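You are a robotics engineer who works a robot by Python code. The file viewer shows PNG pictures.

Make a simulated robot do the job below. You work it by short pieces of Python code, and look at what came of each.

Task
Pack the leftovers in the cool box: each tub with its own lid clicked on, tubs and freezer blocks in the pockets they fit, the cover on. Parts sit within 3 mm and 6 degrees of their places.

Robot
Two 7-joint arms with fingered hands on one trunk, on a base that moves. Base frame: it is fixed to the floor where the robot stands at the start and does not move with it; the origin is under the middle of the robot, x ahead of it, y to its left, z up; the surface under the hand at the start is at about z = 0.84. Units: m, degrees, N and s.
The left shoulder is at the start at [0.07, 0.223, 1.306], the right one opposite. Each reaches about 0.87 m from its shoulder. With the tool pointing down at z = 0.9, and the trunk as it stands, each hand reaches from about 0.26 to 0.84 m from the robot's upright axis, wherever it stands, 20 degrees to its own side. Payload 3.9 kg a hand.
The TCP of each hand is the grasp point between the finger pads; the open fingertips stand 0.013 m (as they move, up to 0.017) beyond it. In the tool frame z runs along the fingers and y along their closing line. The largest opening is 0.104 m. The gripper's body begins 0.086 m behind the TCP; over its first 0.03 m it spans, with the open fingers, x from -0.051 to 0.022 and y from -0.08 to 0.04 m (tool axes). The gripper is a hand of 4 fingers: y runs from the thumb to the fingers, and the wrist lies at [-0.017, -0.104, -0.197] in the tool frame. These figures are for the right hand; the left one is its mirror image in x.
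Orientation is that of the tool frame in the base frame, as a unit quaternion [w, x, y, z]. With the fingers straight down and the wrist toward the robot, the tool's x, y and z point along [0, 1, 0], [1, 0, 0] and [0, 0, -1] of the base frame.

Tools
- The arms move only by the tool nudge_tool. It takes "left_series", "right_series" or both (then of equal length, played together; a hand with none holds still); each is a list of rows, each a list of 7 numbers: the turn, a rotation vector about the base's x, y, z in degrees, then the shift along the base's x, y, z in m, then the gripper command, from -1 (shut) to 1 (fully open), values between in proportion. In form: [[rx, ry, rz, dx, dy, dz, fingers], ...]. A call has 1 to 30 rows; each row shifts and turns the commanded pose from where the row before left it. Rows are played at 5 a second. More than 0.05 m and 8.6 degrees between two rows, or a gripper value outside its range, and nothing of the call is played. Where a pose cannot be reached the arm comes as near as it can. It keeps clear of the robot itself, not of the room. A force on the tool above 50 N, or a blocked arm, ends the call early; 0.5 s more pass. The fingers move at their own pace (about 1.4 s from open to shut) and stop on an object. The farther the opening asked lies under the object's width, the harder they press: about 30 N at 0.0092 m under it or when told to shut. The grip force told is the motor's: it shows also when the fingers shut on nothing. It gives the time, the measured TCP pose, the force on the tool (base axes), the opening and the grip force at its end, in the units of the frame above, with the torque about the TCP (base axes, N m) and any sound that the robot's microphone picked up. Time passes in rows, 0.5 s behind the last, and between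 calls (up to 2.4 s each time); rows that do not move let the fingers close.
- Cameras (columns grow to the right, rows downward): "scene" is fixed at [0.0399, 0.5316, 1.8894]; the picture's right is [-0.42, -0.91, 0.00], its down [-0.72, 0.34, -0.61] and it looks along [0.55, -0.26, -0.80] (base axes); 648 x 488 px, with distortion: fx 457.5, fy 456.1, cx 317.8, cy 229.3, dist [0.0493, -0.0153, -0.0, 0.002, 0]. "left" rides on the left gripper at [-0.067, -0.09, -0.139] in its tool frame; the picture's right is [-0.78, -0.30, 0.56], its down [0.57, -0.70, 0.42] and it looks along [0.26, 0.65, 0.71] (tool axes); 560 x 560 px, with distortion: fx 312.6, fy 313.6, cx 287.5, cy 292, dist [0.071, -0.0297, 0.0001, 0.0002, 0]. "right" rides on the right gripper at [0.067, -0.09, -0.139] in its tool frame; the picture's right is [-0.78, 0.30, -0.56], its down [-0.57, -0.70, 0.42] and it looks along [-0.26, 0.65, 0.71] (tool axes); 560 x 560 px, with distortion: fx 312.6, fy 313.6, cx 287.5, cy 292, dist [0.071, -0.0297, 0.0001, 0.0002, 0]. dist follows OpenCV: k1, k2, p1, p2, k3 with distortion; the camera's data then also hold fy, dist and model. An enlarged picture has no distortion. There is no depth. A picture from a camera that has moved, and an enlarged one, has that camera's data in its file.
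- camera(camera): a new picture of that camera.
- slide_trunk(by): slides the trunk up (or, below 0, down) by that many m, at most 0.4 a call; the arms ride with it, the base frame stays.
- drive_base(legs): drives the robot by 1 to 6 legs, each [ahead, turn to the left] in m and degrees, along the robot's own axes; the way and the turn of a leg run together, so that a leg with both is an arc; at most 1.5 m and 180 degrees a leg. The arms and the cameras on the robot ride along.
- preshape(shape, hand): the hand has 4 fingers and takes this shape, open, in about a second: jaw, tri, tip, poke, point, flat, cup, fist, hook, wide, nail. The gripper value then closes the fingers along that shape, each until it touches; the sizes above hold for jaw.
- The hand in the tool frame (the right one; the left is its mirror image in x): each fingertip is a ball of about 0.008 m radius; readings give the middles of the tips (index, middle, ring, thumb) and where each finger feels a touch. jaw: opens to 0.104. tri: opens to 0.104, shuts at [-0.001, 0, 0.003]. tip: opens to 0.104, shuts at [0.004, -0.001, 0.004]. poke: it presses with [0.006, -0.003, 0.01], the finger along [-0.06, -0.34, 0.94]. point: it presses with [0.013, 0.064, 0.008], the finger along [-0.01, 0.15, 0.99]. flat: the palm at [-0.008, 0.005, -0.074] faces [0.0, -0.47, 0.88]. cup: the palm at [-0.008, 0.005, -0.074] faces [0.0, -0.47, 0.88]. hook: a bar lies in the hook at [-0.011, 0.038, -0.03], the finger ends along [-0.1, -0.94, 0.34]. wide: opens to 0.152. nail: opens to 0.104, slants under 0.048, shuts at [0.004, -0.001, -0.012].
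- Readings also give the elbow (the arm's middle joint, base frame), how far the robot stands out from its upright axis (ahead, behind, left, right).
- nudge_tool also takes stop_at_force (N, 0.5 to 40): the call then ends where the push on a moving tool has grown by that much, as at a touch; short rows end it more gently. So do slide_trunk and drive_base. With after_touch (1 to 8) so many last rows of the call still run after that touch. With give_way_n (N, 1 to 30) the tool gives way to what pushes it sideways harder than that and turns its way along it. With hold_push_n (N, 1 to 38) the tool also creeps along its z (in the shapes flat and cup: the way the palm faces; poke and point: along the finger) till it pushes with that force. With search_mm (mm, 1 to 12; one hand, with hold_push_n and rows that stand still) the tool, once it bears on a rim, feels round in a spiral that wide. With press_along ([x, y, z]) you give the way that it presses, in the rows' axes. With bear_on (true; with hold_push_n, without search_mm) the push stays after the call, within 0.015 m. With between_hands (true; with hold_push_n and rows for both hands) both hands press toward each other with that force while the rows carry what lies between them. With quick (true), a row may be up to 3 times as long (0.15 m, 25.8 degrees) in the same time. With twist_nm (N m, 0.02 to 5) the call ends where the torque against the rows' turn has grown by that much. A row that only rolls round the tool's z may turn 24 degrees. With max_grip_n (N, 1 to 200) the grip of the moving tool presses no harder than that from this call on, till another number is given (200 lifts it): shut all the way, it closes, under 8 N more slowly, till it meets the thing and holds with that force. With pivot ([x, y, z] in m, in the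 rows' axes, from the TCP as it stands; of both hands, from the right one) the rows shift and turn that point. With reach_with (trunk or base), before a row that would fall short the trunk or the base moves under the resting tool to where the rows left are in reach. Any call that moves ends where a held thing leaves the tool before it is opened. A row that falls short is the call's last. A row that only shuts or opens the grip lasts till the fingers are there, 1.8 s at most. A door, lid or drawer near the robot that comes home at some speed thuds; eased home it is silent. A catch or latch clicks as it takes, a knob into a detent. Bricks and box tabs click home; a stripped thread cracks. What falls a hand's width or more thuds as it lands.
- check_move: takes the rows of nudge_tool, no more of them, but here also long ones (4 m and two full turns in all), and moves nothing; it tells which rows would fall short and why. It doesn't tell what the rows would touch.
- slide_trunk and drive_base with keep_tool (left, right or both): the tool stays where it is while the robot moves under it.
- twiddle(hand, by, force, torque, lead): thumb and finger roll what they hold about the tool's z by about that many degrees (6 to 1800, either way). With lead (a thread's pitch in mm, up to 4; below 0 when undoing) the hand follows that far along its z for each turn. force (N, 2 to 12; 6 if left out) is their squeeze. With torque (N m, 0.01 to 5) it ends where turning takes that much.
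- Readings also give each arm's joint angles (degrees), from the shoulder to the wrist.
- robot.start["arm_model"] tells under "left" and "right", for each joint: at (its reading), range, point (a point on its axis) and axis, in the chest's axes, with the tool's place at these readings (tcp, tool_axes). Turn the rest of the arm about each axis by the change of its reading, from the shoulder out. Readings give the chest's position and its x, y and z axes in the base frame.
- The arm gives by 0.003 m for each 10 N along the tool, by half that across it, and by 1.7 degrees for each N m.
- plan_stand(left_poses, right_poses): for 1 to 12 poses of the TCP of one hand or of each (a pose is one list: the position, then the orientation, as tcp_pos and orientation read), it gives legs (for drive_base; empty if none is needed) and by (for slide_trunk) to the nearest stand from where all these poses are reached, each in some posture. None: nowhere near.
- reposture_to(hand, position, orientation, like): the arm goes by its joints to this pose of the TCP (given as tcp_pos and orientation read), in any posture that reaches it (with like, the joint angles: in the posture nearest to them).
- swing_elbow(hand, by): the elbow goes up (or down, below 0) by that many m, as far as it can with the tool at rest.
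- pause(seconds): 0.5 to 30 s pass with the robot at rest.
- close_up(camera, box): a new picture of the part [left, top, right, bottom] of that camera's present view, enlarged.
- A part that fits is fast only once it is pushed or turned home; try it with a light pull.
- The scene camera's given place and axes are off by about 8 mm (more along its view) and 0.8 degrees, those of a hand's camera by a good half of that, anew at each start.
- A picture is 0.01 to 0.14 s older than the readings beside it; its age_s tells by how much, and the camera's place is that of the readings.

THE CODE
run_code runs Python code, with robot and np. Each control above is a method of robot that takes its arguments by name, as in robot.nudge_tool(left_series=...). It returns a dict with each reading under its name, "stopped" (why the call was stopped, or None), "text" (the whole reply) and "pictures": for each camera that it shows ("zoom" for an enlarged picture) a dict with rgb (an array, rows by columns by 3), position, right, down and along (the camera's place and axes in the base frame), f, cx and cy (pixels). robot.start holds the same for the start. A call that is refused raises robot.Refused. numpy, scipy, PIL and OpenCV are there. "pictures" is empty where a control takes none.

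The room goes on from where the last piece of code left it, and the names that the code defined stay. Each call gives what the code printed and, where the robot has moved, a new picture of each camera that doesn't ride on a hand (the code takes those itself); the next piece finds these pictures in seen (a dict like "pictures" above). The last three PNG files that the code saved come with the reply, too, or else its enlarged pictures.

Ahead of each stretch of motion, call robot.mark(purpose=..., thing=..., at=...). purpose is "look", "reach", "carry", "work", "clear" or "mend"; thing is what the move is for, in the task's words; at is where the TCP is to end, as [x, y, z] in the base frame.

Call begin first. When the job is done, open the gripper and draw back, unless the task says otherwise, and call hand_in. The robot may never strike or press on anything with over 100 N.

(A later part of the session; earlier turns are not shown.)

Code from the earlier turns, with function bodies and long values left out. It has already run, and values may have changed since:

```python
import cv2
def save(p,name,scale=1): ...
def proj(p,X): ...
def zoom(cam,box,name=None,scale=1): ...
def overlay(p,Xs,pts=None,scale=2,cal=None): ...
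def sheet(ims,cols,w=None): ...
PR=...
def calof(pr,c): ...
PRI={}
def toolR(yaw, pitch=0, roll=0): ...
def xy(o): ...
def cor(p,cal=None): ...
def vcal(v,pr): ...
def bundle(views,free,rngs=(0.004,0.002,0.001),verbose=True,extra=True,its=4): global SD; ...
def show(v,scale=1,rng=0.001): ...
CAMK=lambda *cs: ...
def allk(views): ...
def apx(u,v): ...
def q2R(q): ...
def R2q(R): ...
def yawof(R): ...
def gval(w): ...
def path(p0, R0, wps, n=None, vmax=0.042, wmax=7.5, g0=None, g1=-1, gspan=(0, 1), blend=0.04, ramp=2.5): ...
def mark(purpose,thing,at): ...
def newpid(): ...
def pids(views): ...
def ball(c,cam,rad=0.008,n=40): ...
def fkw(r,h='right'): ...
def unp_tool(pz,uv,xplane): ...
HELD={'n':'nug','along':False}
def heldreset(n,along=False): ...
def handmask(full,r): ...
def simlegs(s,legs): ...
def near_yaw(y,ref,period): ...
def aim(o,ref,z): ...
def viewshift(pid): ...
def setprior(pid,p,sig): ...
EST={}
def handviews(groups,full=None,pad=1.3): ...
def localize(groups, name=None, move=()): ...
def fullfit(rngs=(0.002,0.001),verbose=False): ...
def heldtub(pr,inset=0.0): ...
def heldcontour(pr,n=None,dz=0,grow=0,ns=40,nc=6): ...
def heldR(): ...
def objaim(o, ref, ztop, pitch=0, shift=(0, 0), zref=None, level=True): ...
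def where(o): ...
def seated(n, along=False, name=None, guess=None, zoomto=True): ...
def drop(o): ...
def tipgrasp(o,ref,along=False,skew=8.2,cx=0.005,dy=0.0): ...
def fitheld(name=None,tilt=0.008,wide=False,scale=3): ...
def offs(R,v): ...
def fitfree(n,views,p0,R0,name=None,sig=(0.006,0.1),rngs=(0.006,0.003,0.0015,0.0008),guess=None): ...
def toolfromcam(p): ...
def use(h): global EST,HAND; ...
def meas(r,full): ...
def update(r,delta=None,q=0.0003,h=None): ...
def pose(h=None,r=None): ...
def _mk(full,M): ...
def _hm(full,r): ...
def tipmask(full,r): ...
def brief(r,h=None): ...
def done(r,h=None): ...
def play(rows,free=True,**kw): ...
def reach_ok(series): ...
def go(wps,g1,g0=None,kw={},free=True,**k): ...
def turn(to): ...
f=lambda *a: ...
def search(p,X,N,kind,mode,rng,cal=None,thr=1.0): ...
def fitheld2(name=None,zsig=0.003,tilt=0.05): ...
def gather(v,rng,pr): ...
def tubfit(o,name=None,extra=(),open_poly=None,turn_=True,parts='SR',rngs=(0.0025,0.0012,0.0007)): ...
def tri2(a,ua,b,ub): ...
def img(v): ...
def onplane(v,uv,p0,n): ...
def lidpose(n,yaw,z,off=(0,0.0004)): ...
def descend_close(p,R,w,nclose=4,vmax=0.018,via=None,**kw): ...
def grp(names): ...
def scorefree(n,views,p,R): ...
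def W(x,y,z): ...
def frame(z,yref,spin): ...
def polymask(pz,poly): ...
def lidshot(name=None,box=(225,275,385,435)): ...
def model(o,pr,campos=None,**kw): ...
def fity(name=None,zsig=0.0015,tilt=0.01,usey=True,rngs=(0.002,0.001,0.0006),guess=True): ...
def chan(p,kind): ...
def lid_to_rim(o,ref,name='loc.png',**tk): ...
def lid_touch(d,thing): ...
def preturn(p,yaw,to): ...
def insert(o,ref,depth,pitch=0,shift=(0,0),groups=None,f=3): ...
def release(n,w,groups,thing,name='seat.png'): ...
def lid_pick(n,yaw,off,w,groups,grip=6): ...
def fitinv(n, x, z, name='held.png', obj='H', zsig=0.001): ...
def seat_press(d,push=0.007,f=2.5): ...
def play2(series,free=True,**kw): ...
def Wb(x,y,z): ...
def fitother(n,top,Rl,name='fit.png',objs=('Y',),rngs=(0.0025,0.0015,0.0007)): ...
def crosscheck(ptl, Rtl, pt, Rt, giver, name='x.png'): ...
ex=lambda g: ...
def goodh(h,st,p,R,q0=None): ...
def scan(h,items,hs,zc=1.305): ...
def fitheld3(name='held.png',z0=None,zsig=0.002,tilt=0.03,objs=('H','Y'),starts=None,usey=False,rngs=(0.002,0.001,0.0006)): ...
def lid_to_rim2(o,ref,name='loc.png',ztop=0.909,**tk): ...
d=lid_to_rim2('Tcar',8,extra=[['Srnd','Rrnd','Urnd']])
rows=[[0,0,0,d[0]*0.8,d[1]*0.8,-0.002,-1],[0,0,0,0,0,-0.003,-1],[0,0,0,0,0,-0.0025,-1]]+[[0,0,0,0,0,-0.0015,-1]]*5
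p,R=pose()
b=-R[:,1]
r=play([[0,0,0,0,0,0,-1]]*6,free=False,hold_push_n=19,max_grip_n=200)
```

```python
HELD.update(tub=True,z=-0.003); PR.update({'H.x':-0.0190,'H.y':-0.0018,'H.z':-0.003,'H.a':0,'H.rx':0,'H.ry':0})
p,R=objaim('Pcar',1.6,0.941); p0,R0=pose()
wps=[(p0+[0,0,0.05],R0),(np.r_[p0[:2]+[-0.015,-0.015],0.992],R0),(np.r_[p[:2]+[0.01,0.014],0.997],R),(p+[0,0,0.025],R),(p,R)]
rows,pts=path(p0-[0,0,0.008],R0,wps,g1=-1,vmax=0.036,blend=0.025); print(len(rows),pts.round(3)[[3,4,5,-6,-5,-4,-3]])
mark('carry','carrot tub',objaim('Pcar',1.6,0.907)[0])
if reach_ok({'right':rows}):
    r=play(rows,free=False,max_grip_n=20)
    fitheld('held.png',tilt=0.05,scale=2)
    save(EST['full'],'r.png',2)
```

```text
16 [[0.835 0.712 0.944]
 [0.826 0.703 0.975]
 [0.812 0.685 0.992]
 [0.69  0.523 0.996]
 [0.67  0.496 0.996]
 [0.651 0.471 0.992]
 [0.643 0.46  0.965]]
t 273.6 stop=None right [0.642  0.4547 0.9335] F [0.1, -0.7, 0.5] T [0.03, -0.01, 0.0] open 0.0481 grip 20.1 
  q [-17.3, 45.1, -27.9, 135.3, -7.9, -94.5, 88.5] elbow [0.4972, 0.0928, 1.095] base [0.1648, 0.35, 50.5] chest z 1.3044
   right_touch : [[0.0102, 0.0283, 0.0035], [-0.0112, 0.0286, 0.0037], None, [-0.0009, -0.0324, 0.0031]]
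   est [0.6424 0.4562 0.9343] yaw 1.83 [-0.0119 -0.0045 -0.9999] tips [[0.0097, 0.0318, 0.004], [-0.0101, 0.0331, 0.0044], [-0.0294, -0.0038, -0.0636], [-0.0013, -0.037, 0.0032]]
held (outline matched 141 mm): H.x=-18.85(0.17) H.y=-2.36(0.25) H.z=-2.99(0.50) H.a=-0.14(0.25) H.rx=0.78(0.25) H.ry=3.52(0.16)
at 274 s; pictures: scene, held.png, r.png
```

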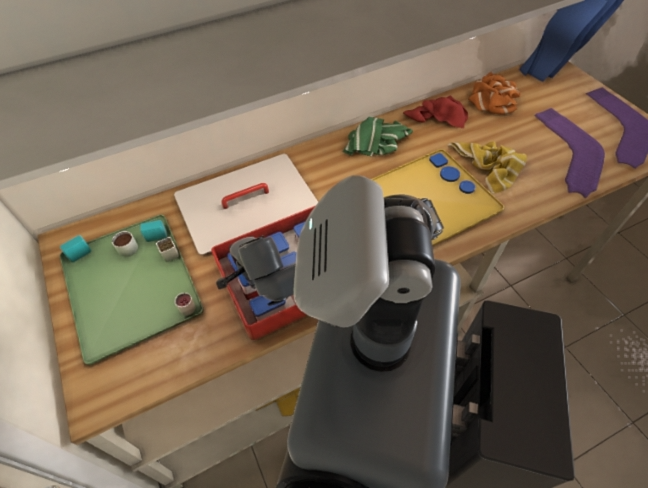

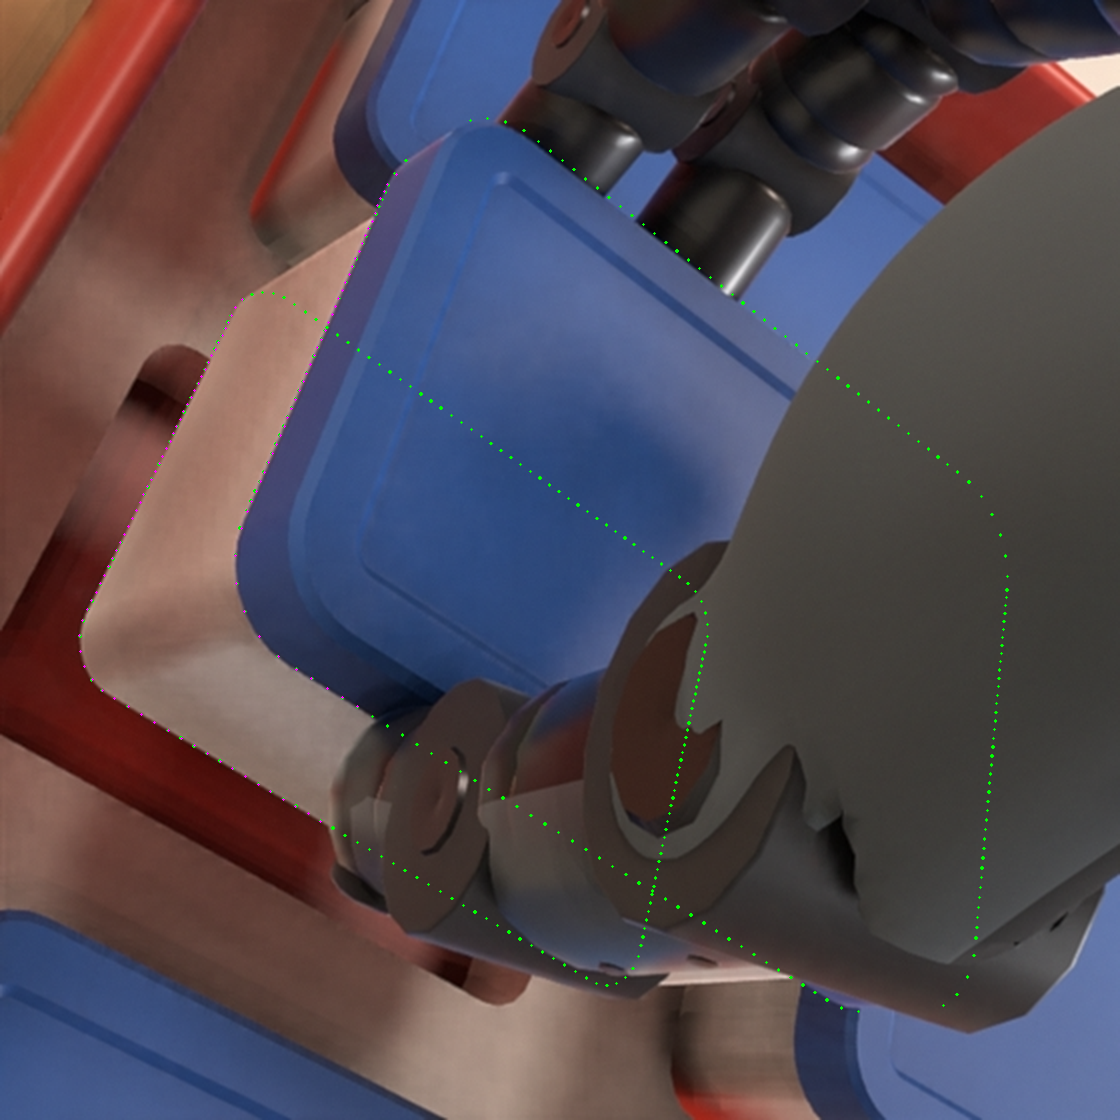

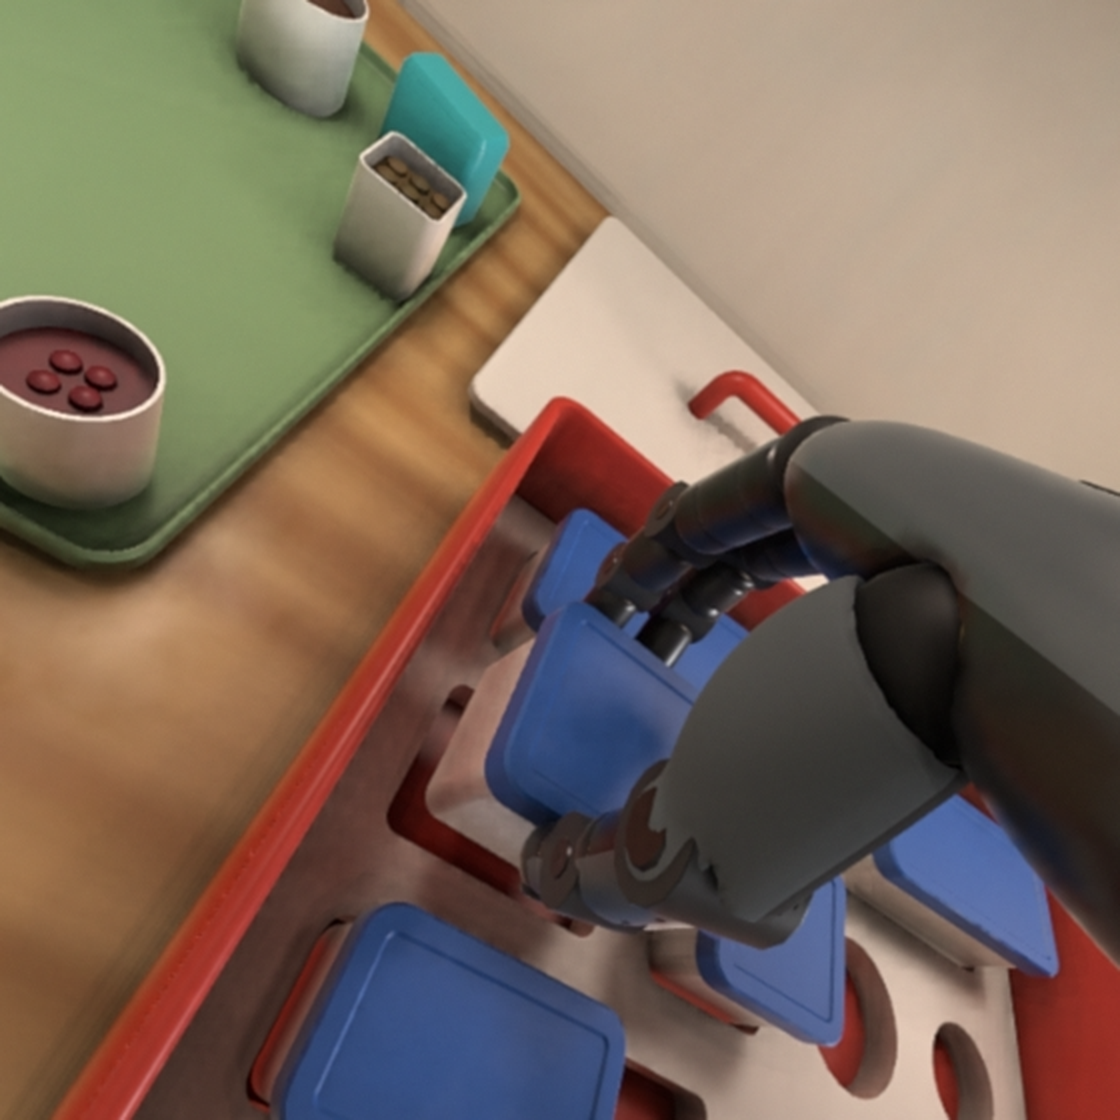

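```python
def heldhull(full):
    HELD['pose']=toolfromcam(full); pos=cor(full)['position']
    X=np.concatenate([model(o,PR,pos)[0] for o in ['H']+(['HU'] if HELD.get('tub') else [])]); return cv2.convexHull(proj(cor(full),X).astype(np.int32))
def localize2(groups,name=None,rngs=(0.004,0.002,0.001)):
    vs=handviews(groups); pid=vs[0]['pid']; old={k:PRI[k] for k in CAMK(pid)}
    if HELD.get('n'):
        M=np.zeros((560,560),np.uint8); cv2.fillConvexPoly(M,heldhull(EST['full']),1); vs[0]['mask'].M|=cv2.dilate(M,np.ones((3,3),np.uint8))
    for i in range(3,6): PRI[pid+str(i)]=(old[pid+str(i)][0],0.002)
    bundle(vs,CAMK(pid),rngs=rngs,extra=False); PRI.update(old)
    p=toolfromcam(EST['full'])[0]+viewshift(pid); print('localized',p,'shift mm',((p-EST['p'])*1000).round(2),'rot',np.degrees(calof(PR,pid)[:3]).round(2),'sd',(np.array([SD[k] for k in CAMK(pid)[3:]])*1000).round(2))
    EST['p'],EST['var']=p,0.0002**2
    if name: save(sheet([show(v) for v in vs],3),name)
    return vs
G=[['Pcar'],['Srs','Rrs','Urs'],['Soli','Roli','Uoli'],['Prs']]
vs=localize2(G,'loc.png'); where('Pcar')
K1V=dict(p=zoom('right',[165,20,270,125]),pid=vs[0]['pid'])
```

```text
v61_ Pcar:56/0.09 Srs:53/0.04 Rrs:48/0.03 Urs:57/0.11 Soli:67/0.08 Roli:65/0.06 Uoli:58/0.14 Prs:93/0.06
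localized [0.6418 0.4566 0.9342] shift mm [-0.64  0.38 -0.12] rot [ 0.   -0.01 -0.04] sd [0.22 0.12 0.08]
top [0.6401 0.4377 0.9373] bottom depth in pocket mm -22.3 axis offset at foam mm [-2.4  3.2] yaw off 0.33 lean [-1.6  3.2]
at 274 s; pictures: loc.png
```

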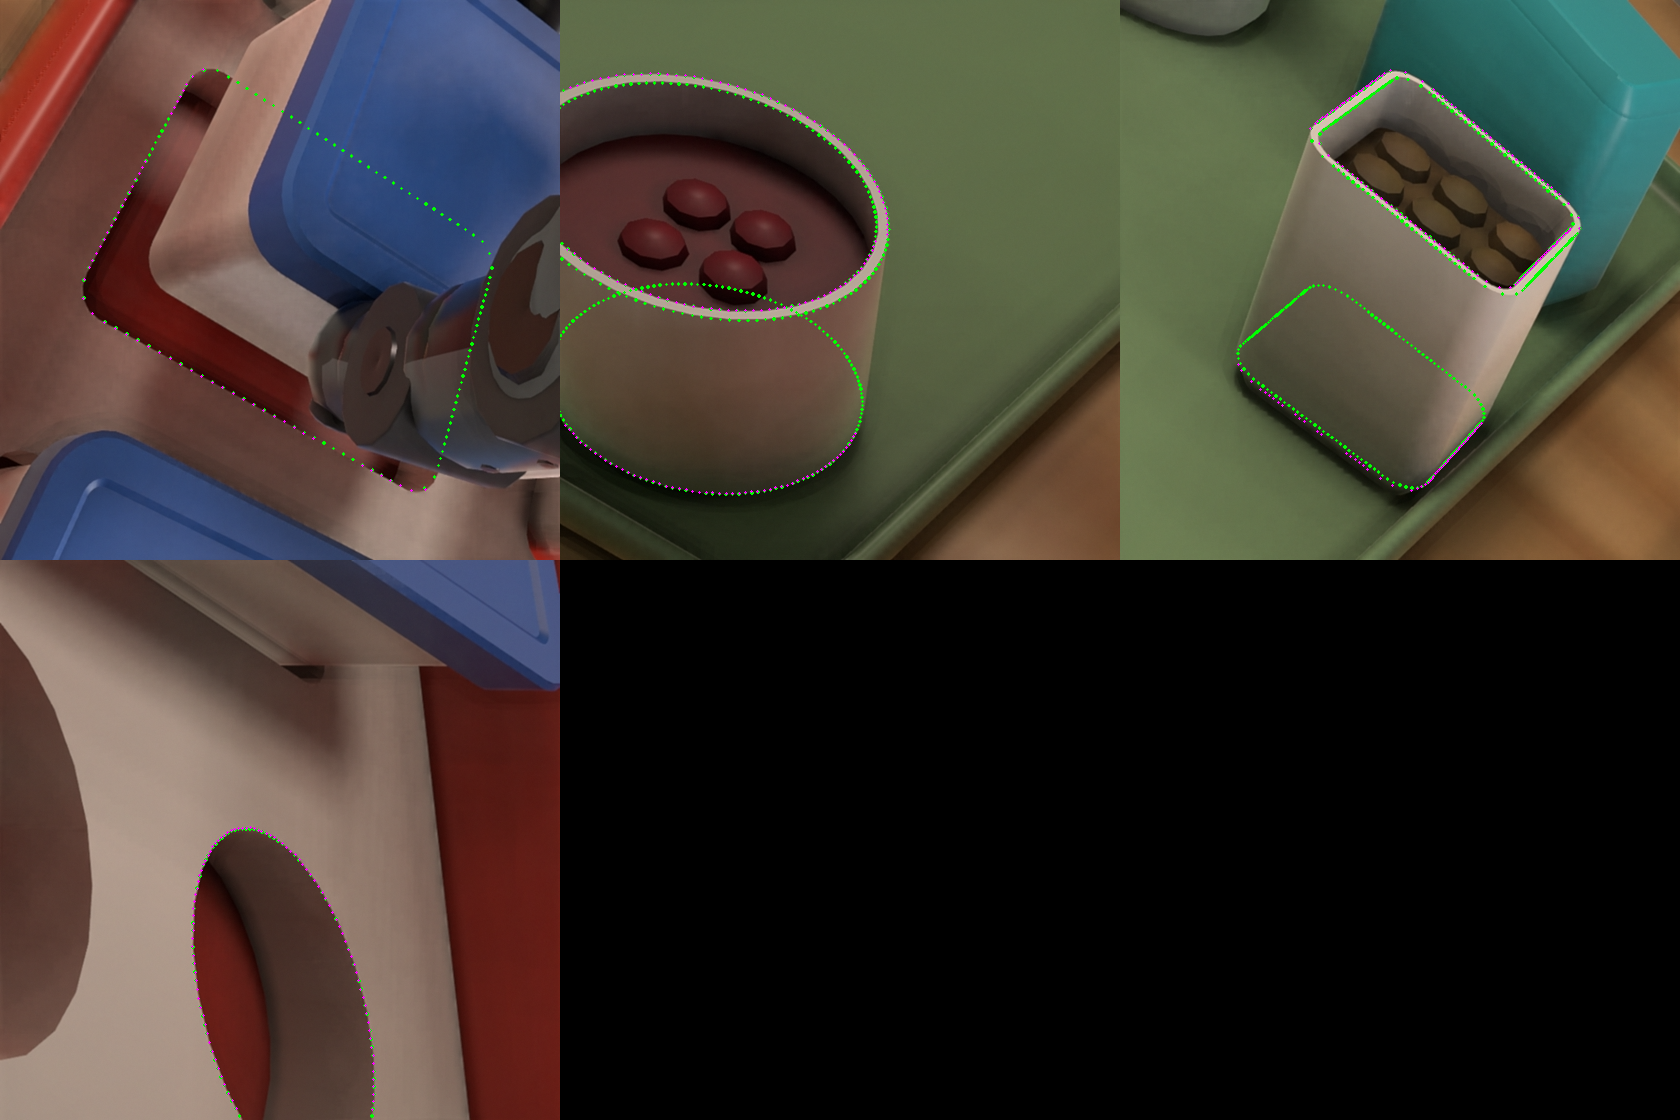

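```python
def approach(o,ref,depth,groups,f=3,pitch=0,shift=(0,0),vmax=0.008,fit=None):
    p,R=objaim(o,ref,PR['zp']+PR['ht']-depth,pitch=pitch,shift=shift); p0,_=pose(); h=p0[2]-p[2]
    r=go([(p-R[:,2]*h*0.55,R),(p,R)],-1,vmax=vmax,blend=0.004,ramp=1.5,kw=dict(stop_at_force=f))
    (fit or (lambda:fitheld('held.png',tilt=0.06,scale=2)))(); localize2(groups); where(o); return r
r=approach('Pcar',1.6,-0.004,G)
```

```text
t 274.9 stop=None right [0.6426 0.4572 0.9149] F [0.4, -0.3, -0.3] T [0.05, 0.0, 0.03] open 0.0481 grip 19.7 
  q [-14.6, 44.7, -32.1, 131.2, -10.4, -95.8, 90.0] elbow [0.5002, 0.1038, 1.0937] base [0.1648, 0.35, 50.5] chest z 1.3044
   right_touch : [[0.0097, 0.0276, 0.004], [-0.0108, 0.0275, 0.0039], None, [-0.0007, -0.032, 0.0029]]
   reading minus reckoning mm [0.2 1.2 0.4]
   est [0.6423 0.4579 0.9151] yaw 1.22 [ 0.0108 -0.0554 -0.9984] tips [[0.0097, 0.0318, 0.004], [-0.0101, 0.0331, 0.0044], [-0.0294, -0.0038, -0.0636], [-0.0013, -0.037, 0.0032]]
held (outline matched 130 mm): H.x=-18.88(0.17) H.y=-2.47(0.26) H.z=-2.97(0.49) H.a=-0.03(0.27) H.rx=0.73(0.25) H.ry=3.73(0.18)
v62_ Srs:50/0.08 Rrs:42/0.03 Urs:45/0.06 Soli:66/0.07 Roli:65/0.10 Uoli:41/0.12 Prs:96/0.08
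localized [0.6414 0.4578 0.9148] shift mm [-0.9  -0.11 -0.31] rot [-0.06 -0.01  0.02] sd [0.27 0.12 0.1 ]
top [0.6393 0.4391 0.9188] bottom depth in pocket mm -3.7 axis offset at foam mm [-1.2  0.8] yaw off -0.35 lean [-0.2  0.5]
at 275 s; pictures: scene, held.png
```

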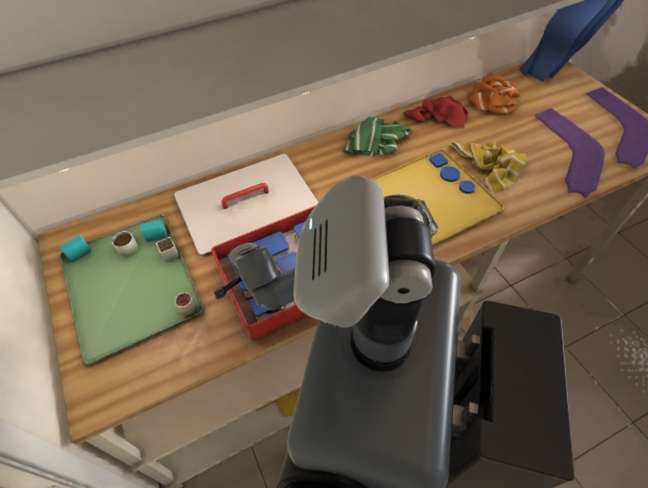

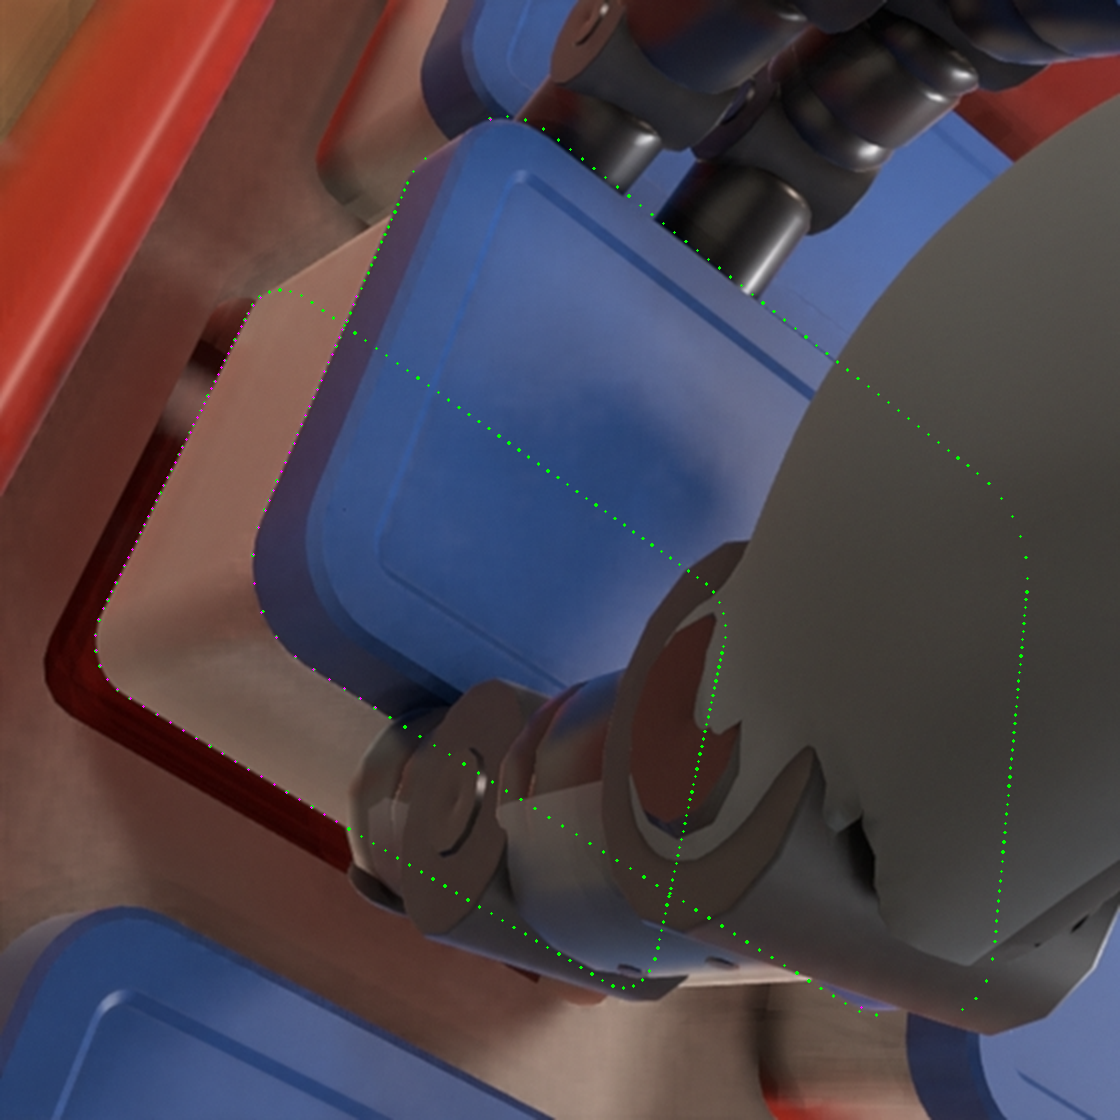

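```python
G=[['Srs','Rrs','Urs'],['Soli','Roli','Uoli'],['Prs']]
r=approach('Pcar',1.6,0.008,G,vmax=0.004)
```

```text
t 276.4 stop=None right [0.643  0.4564 0.9011] F [1.2, 0.6, 0.8] T [0.01, -0.02, 0.01] open 0.0481 grip 20.0 
  q [-14.4, 44.4, -33.2, 129.1, -11.4, -94.2, 90.3] elbow [0.4979, 0.1055, 1.0902] base [0.1648, 0.35, 50.5] chest z 1.3044
   right_touch : [[0.0101, 0.0287, 0.0031], [-0.0113, 0.0278, 0.0038], None, [-0.0007, -0.032, 0.0031]]
   reading minus reckoning mm [ 1.1  0.3 -1.6]
   est [0.6427 0.4576 0.9024] yaw 1.66 [ 0.0178 -0.0667 -0.9976] tips [[0.0097, 0.0318, 0.004], [-0.0101, 0.0331, 0.0044], [-0.0294, -0.0038, -0.0636], [-0.0013, -0.037, 0.0032]]
held (outline matched 87 mm): H.x=-18.97(0.40) H.y=-2.23(0.29) H.z=-2.91(0.41) H.a=0.84(0.35) H.rx=2.21(0.35) H.ry=0.59(0.63)
v63_ Srs:51/0.05 Rrs:43/0.03 Urs:45/0.09 Soli:66/0.08 Roli:65/0.08 Uoli:37/0.17 Prs:85/0.03
localized [0.6422 0.4585 0.9017] shift mm [-0.49  0.9  -0.73] rot [-0.04  0.03  0.  ] sd [0.26 0.12 0.1 ]
top [0.6405 0.4398 0.9058] bottom depth in pocket mm 9.2 axis offset at foam mm [-0.8 -1.7] yaw off -0.86 lean [-1.2 -3.3]
at 276 s; pictures: scene, held.png
```

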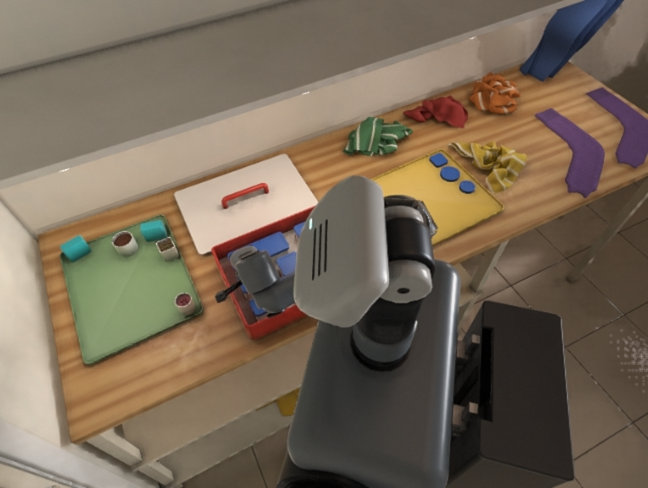

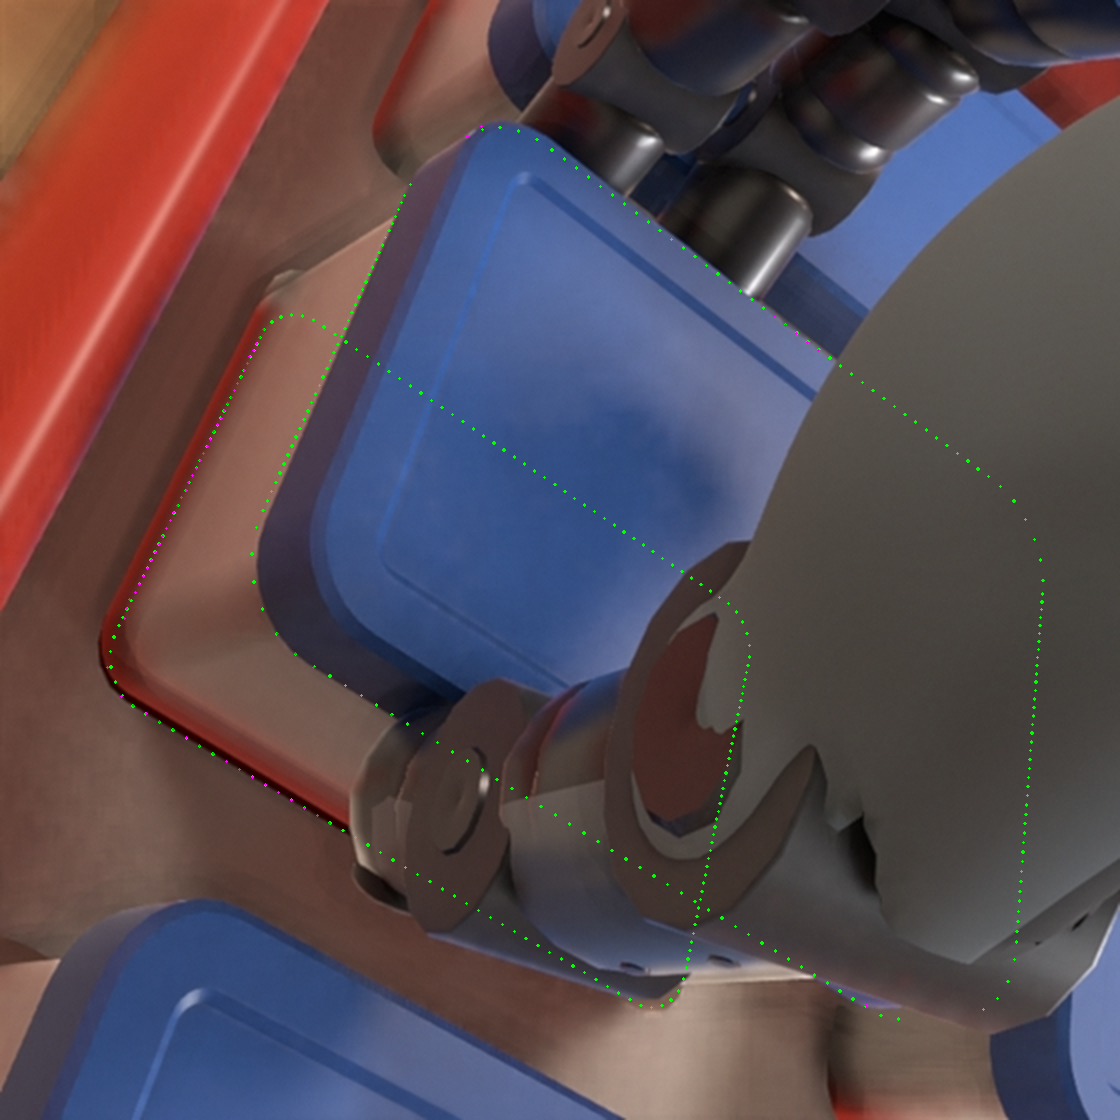

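```python
def release2(n,w,groups,thing,name='seat.png'):
    mark('clear',thing,EST['p']+[0,0,0.05])
    r=play([[0,0,0,0,0,0,gval(w)]]*2); HELD.update(n=None,tub=False)
    localize2(groups); seated(n,name=name); return r
r=release2('car',0.061,G,'carrot tub')
```

```text
t 277.8 stop=None right [0.6428 0.457  0.9023] F [-2.5, 0.5, 1.1] T [0.02, -0.01, -0.03] open 0.0621 grip 0.2 
  q [-14.4, 44.4, -33.3, 129.2, -11.5, -94.4, 90.3] elbow [0.5011, 0.1074, 1.0913] base [0.1648, 0.35, 50.5] chest z 1.3059
   right_mean force : [-1.21, -0.03, -0.44]
   right_touch : [None, [-0.0108, 0.0459, 0.0071], None, None]
   reading minus reckoning mm [-0.4 -0.3  1. ]
   est [0.6421 0.4585 0.902 ] yaw 1.63 [ 0.0189 -0.0691 -0.9974] tips [[0.0103, 0.038, 0.0041], [-0.0112, 0.0379, 0.0043], [-0.0303, -0.0074, -0.0553], [-0.0003, -0.0391, 0.0032]]
v64_ Srs:51/0.07 Rrs:44/0.05 Urs:46/0.11 Soli:66/0.04 Roli:65/0.11 Uoli:20/0.20 Prs:87/0.04
localized [0.6413 0.4584 0.9028] shift mm [-0.77 -0.03  0.81] rot [-0.09  0.05 -0.06] sd [0.26 0.12 0.1 ]
right H:67/0.02
car lid off its seat (x: left, y: far, z: down; mm, deg): x=-2.7(1.4) y=-0.9(2.1) z=0.4(3.9) a=0.1(1.2) rx=0.2(3.0) ry=0.1(1.6)
at 278 s; pictures: scene, seat.png
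```

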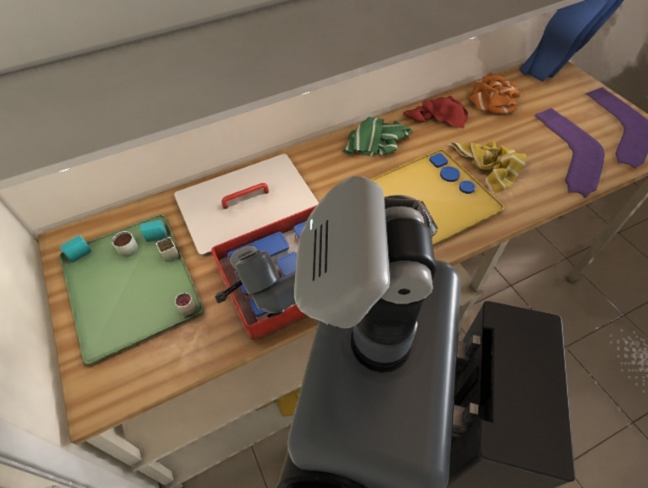

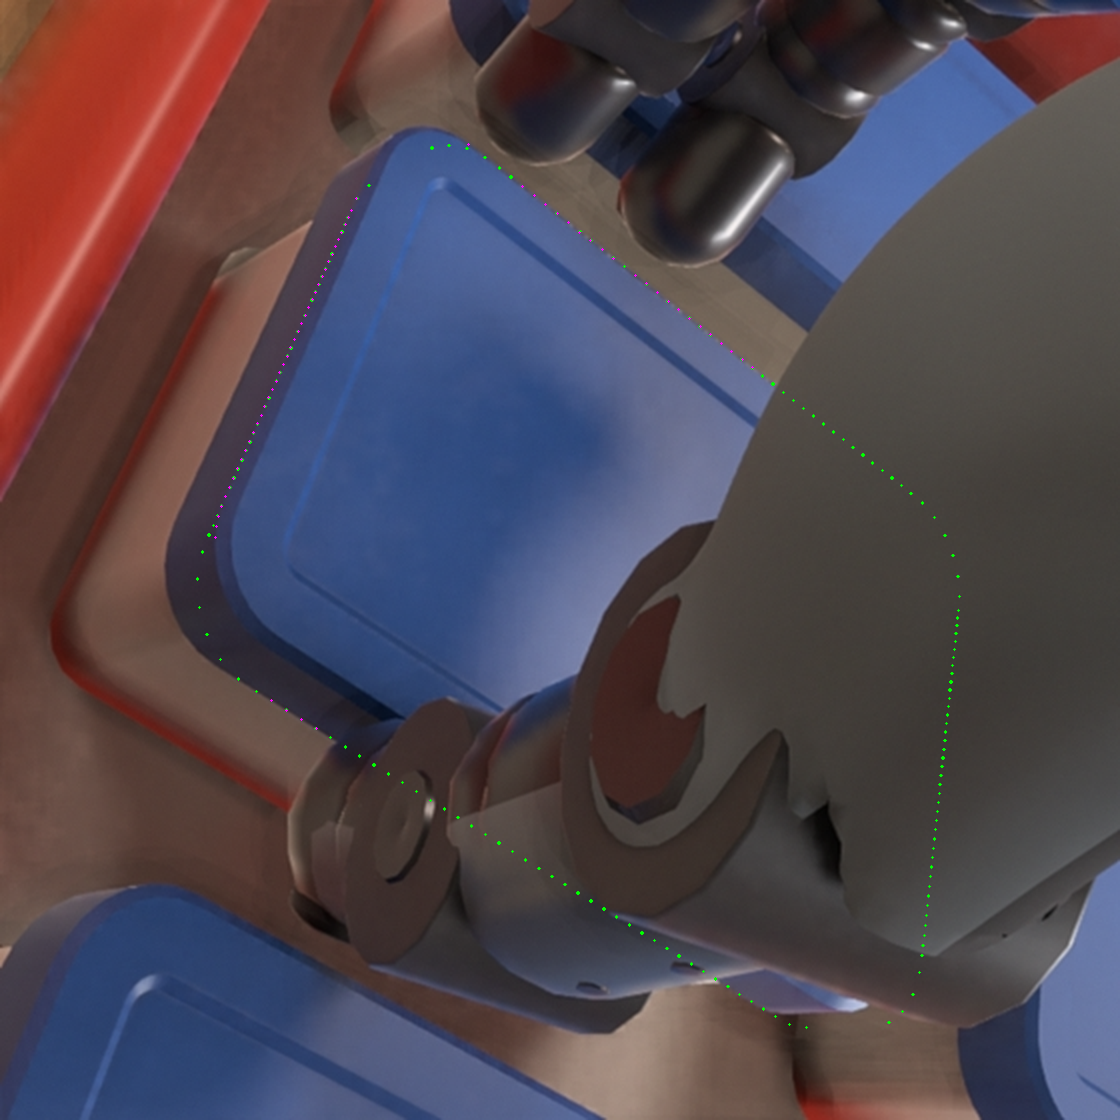

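```python
z=zoom('scene',[400,125,530,223],'z.png',2)
```

```text
at 278 s; pictures: z.png
```

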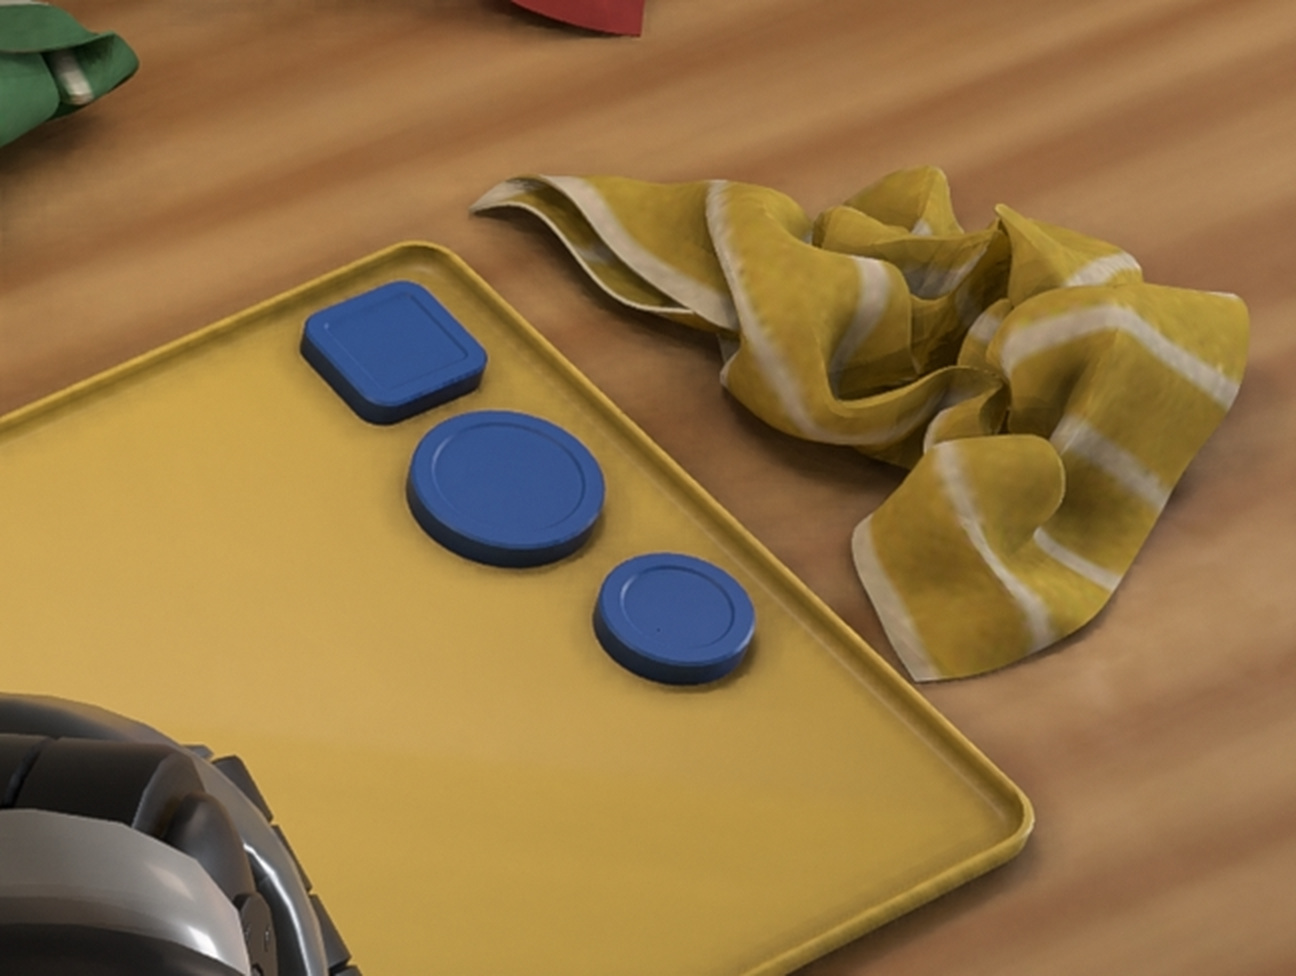

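```python
v=dict(p=z); up=np.array([0,0,1.])
for nm,us,zz in [('right rim',[(470,275),(600,398),(750,540),(900,680),(1010,785)],0.852),('far rim',[(20,412),(200,333),(380,253)],0.852),('near rim',[(1010,843),(880,900),(740,965)],0.852),('cloth',[(472,210),(640,308),(725,385),(800,440),(855,545),(915,680)],0.85)]:
    print(nm,onplane(v,us,np.array([0,0,zz]),up)[:,:2].round(4).tolist())
print([(o,np.round(xy(o),4)) for o in ('Lrs','Lrnd','Loli')],PR['Loli.a'])
```

```text
right rim [[0.8378, -0.2806], [0.7737, -0.2848], [0.7032, -0.2894], [0.637, -0.2943], [0.5898, -0.2971]]
far rim [[0.8498, -0.1186], [0.8543, -0.1885], [0.8593, -0.2606]]
near rim [[0.5722, -0.283], [0.5718, -0.236], [0.5703, -0.1855]]
cloth [[0.8643, -0.3004], [0.8026, -0.3219], [0.7623, -0.325], [0.7322, -0.3311], [0.6885, -0.3184], [0.6362, -0.2999]]
[('Lrs', array([ 0.6891, -0.2512])), ('Lrnd', array([ 0.7567, -0.2373])), ('Loli', array([ 0.8218, -0.2404]))] 1.459172409793505
at 278 s; pictures: none, as the robot has not moved
```

```python
p0,R0=pose()
r=play([[0,0,0,-0.0015,0,0.005,gval(0.061)],[0,0,0,-0.001,-0.001,0.018,gval(0.061)],[0,0,0,0,-0.002,0.03,gval(0.061)]])
pl,Rl=lidpose('rnd',-86,0.8568,off=(0,0.001))
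mark('reach','lid of the large round tub',pl)
p0,R0=pose()
wps=[(p0+[0.005,-0.04,0.025],toolR(-6)),(np.array([0.73,0.07,0.975]),toolR(-55)),(pl+[0,0.015,0.075],Rl),(pl+[0,0,0.035],Rl)]
r=go(wps,gval(0.066),g0=gval(0.061),vmax=0.046,blend=0.04)
vs=localize2([['Lrnd'],['Lrs'],['Loli']],'loc.png'); save(EST['full'],'r.png',2)
```

```text
t 279.4 stop=None right [0.6392 0.4549 0.9533] F [0.6, 0.1, 0.5] T [-0.02, 0.0, -0.03] open 0.062 grip 0.1 
  q [-13.7, 45.4, -29.7, 137.0, -8.3, -101.7, 86.9] elbow [0.508, 0.1062, 1.0922] base [0.1648, 0.35, 50.5] chest z 1.3047
   reading minus reckoning mm [ 0.4  0.4 -1.7]
   est [0.639  0.4556 0.9551] yaw 1.74 [ 0.0165 -0.0668 -0.9976] tips [[0.0103, 0.038, 0.0041], [-0.0109, 0.0384, 0.0039], [-0.0301, -0.0077, -0.0545], [-0.0003, -0.0391, 0.0032]]
t 283.7 stop=None right [ 0.7584 -0.2366  0.8917] F [-0.7, 0.1, 0.8] T [-0.03, 0.02, -0.01] open 0.0653 grip 0.0 
  q [-30.9, 35.9, 56.1, 64.5, 9.6, -70.3, 75.8] elbow [0.4397, 0.0444, 1.1186] base [0.1648, 0.35, 50.5] chest z 1.3056
   reading minus reckoning mm [ 2.4  0.9 -0.1]
   est [ 0.7589 -0.2355  0.8917] yaw -85.95 [-0.0018  0.0001 -1.    ] tips [[0.0106, 0.0401, 0.0041], [-0.0113, 0.0399, 0.0038], [-0.0301, -0.0077, -0.0545], [-0.0007, -0.0409, 0.0027]]
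v65_ Lrnd:104/0.09 Loli:130/0.08
localized [ 0.7592 -0.235   0.8912] shift mm [ 0.28  0.45 -0.52] rot [ 0.01 -0.01 -0.01] sd [0.24 0.22 0.33]
at 284 s; pictures: scene, loc.png, r.png
```

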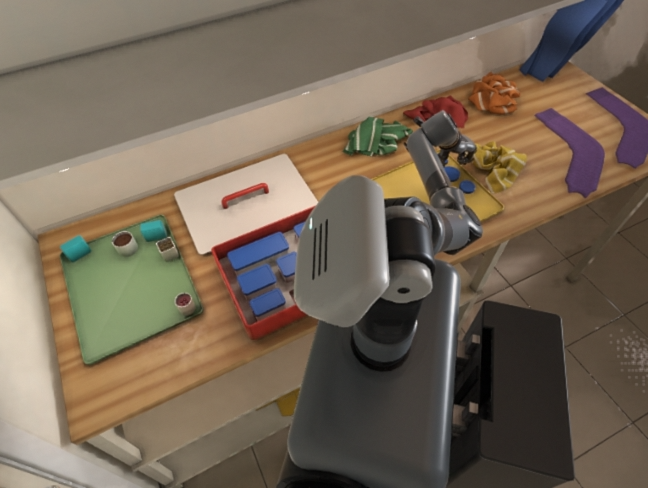

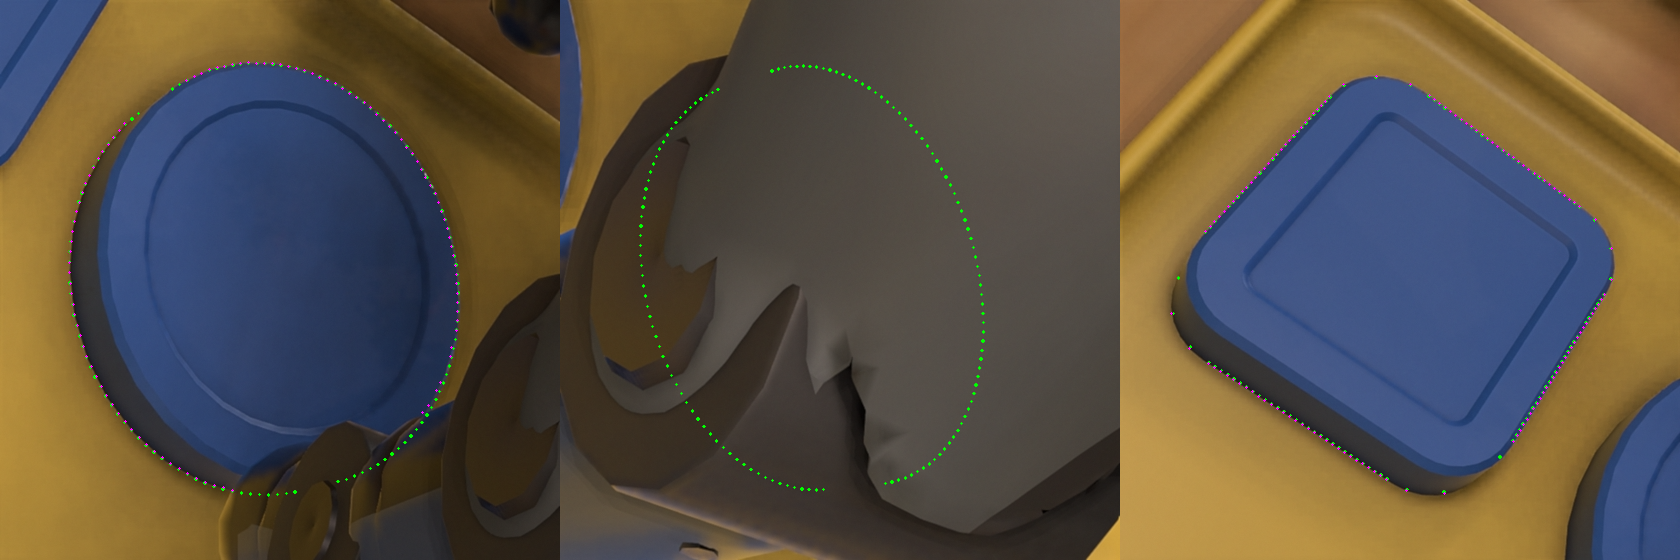

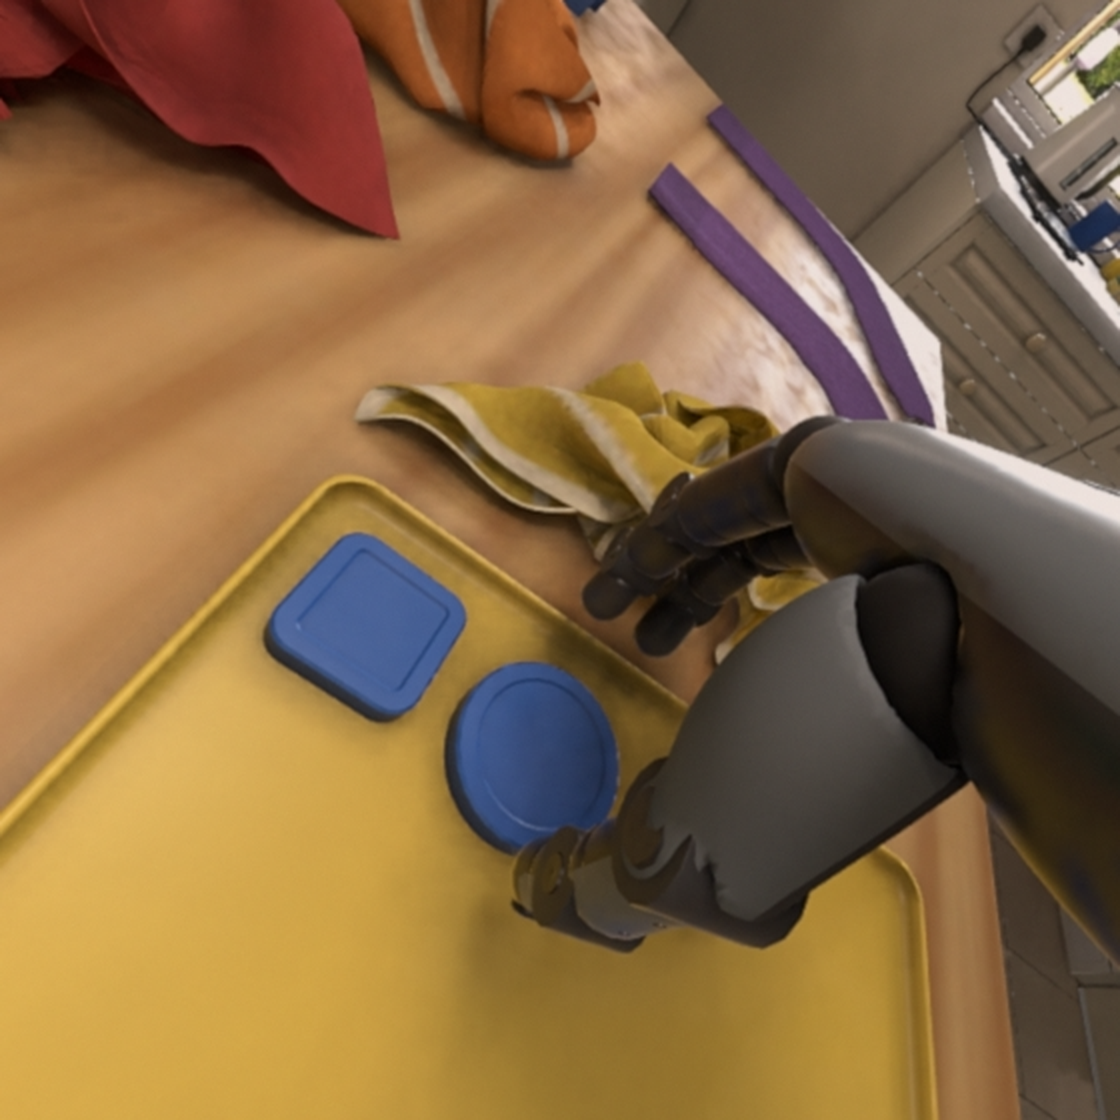

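```python
z=zoom('right',[215,245,345,375]); v=dict(p=z,pid=vs[0]['pid']); q=cor(z,vcal(v,PR))
xs=np.linspace(0.72,0.84,25); yc=lambda x:-0.2848+0.0665*(x-0.7737)
Xs=[np.c_[xs,yc(xs)+dy,np.full(25,zz)] for dy,zz in ((0,0.852),(0.002,0.8446),(0.006,0.8446))]
save(overlay(z,Xs,None,2,vcal(v,PR)),'z.png')
```

```text
at 284 s; pictures: z.png
```

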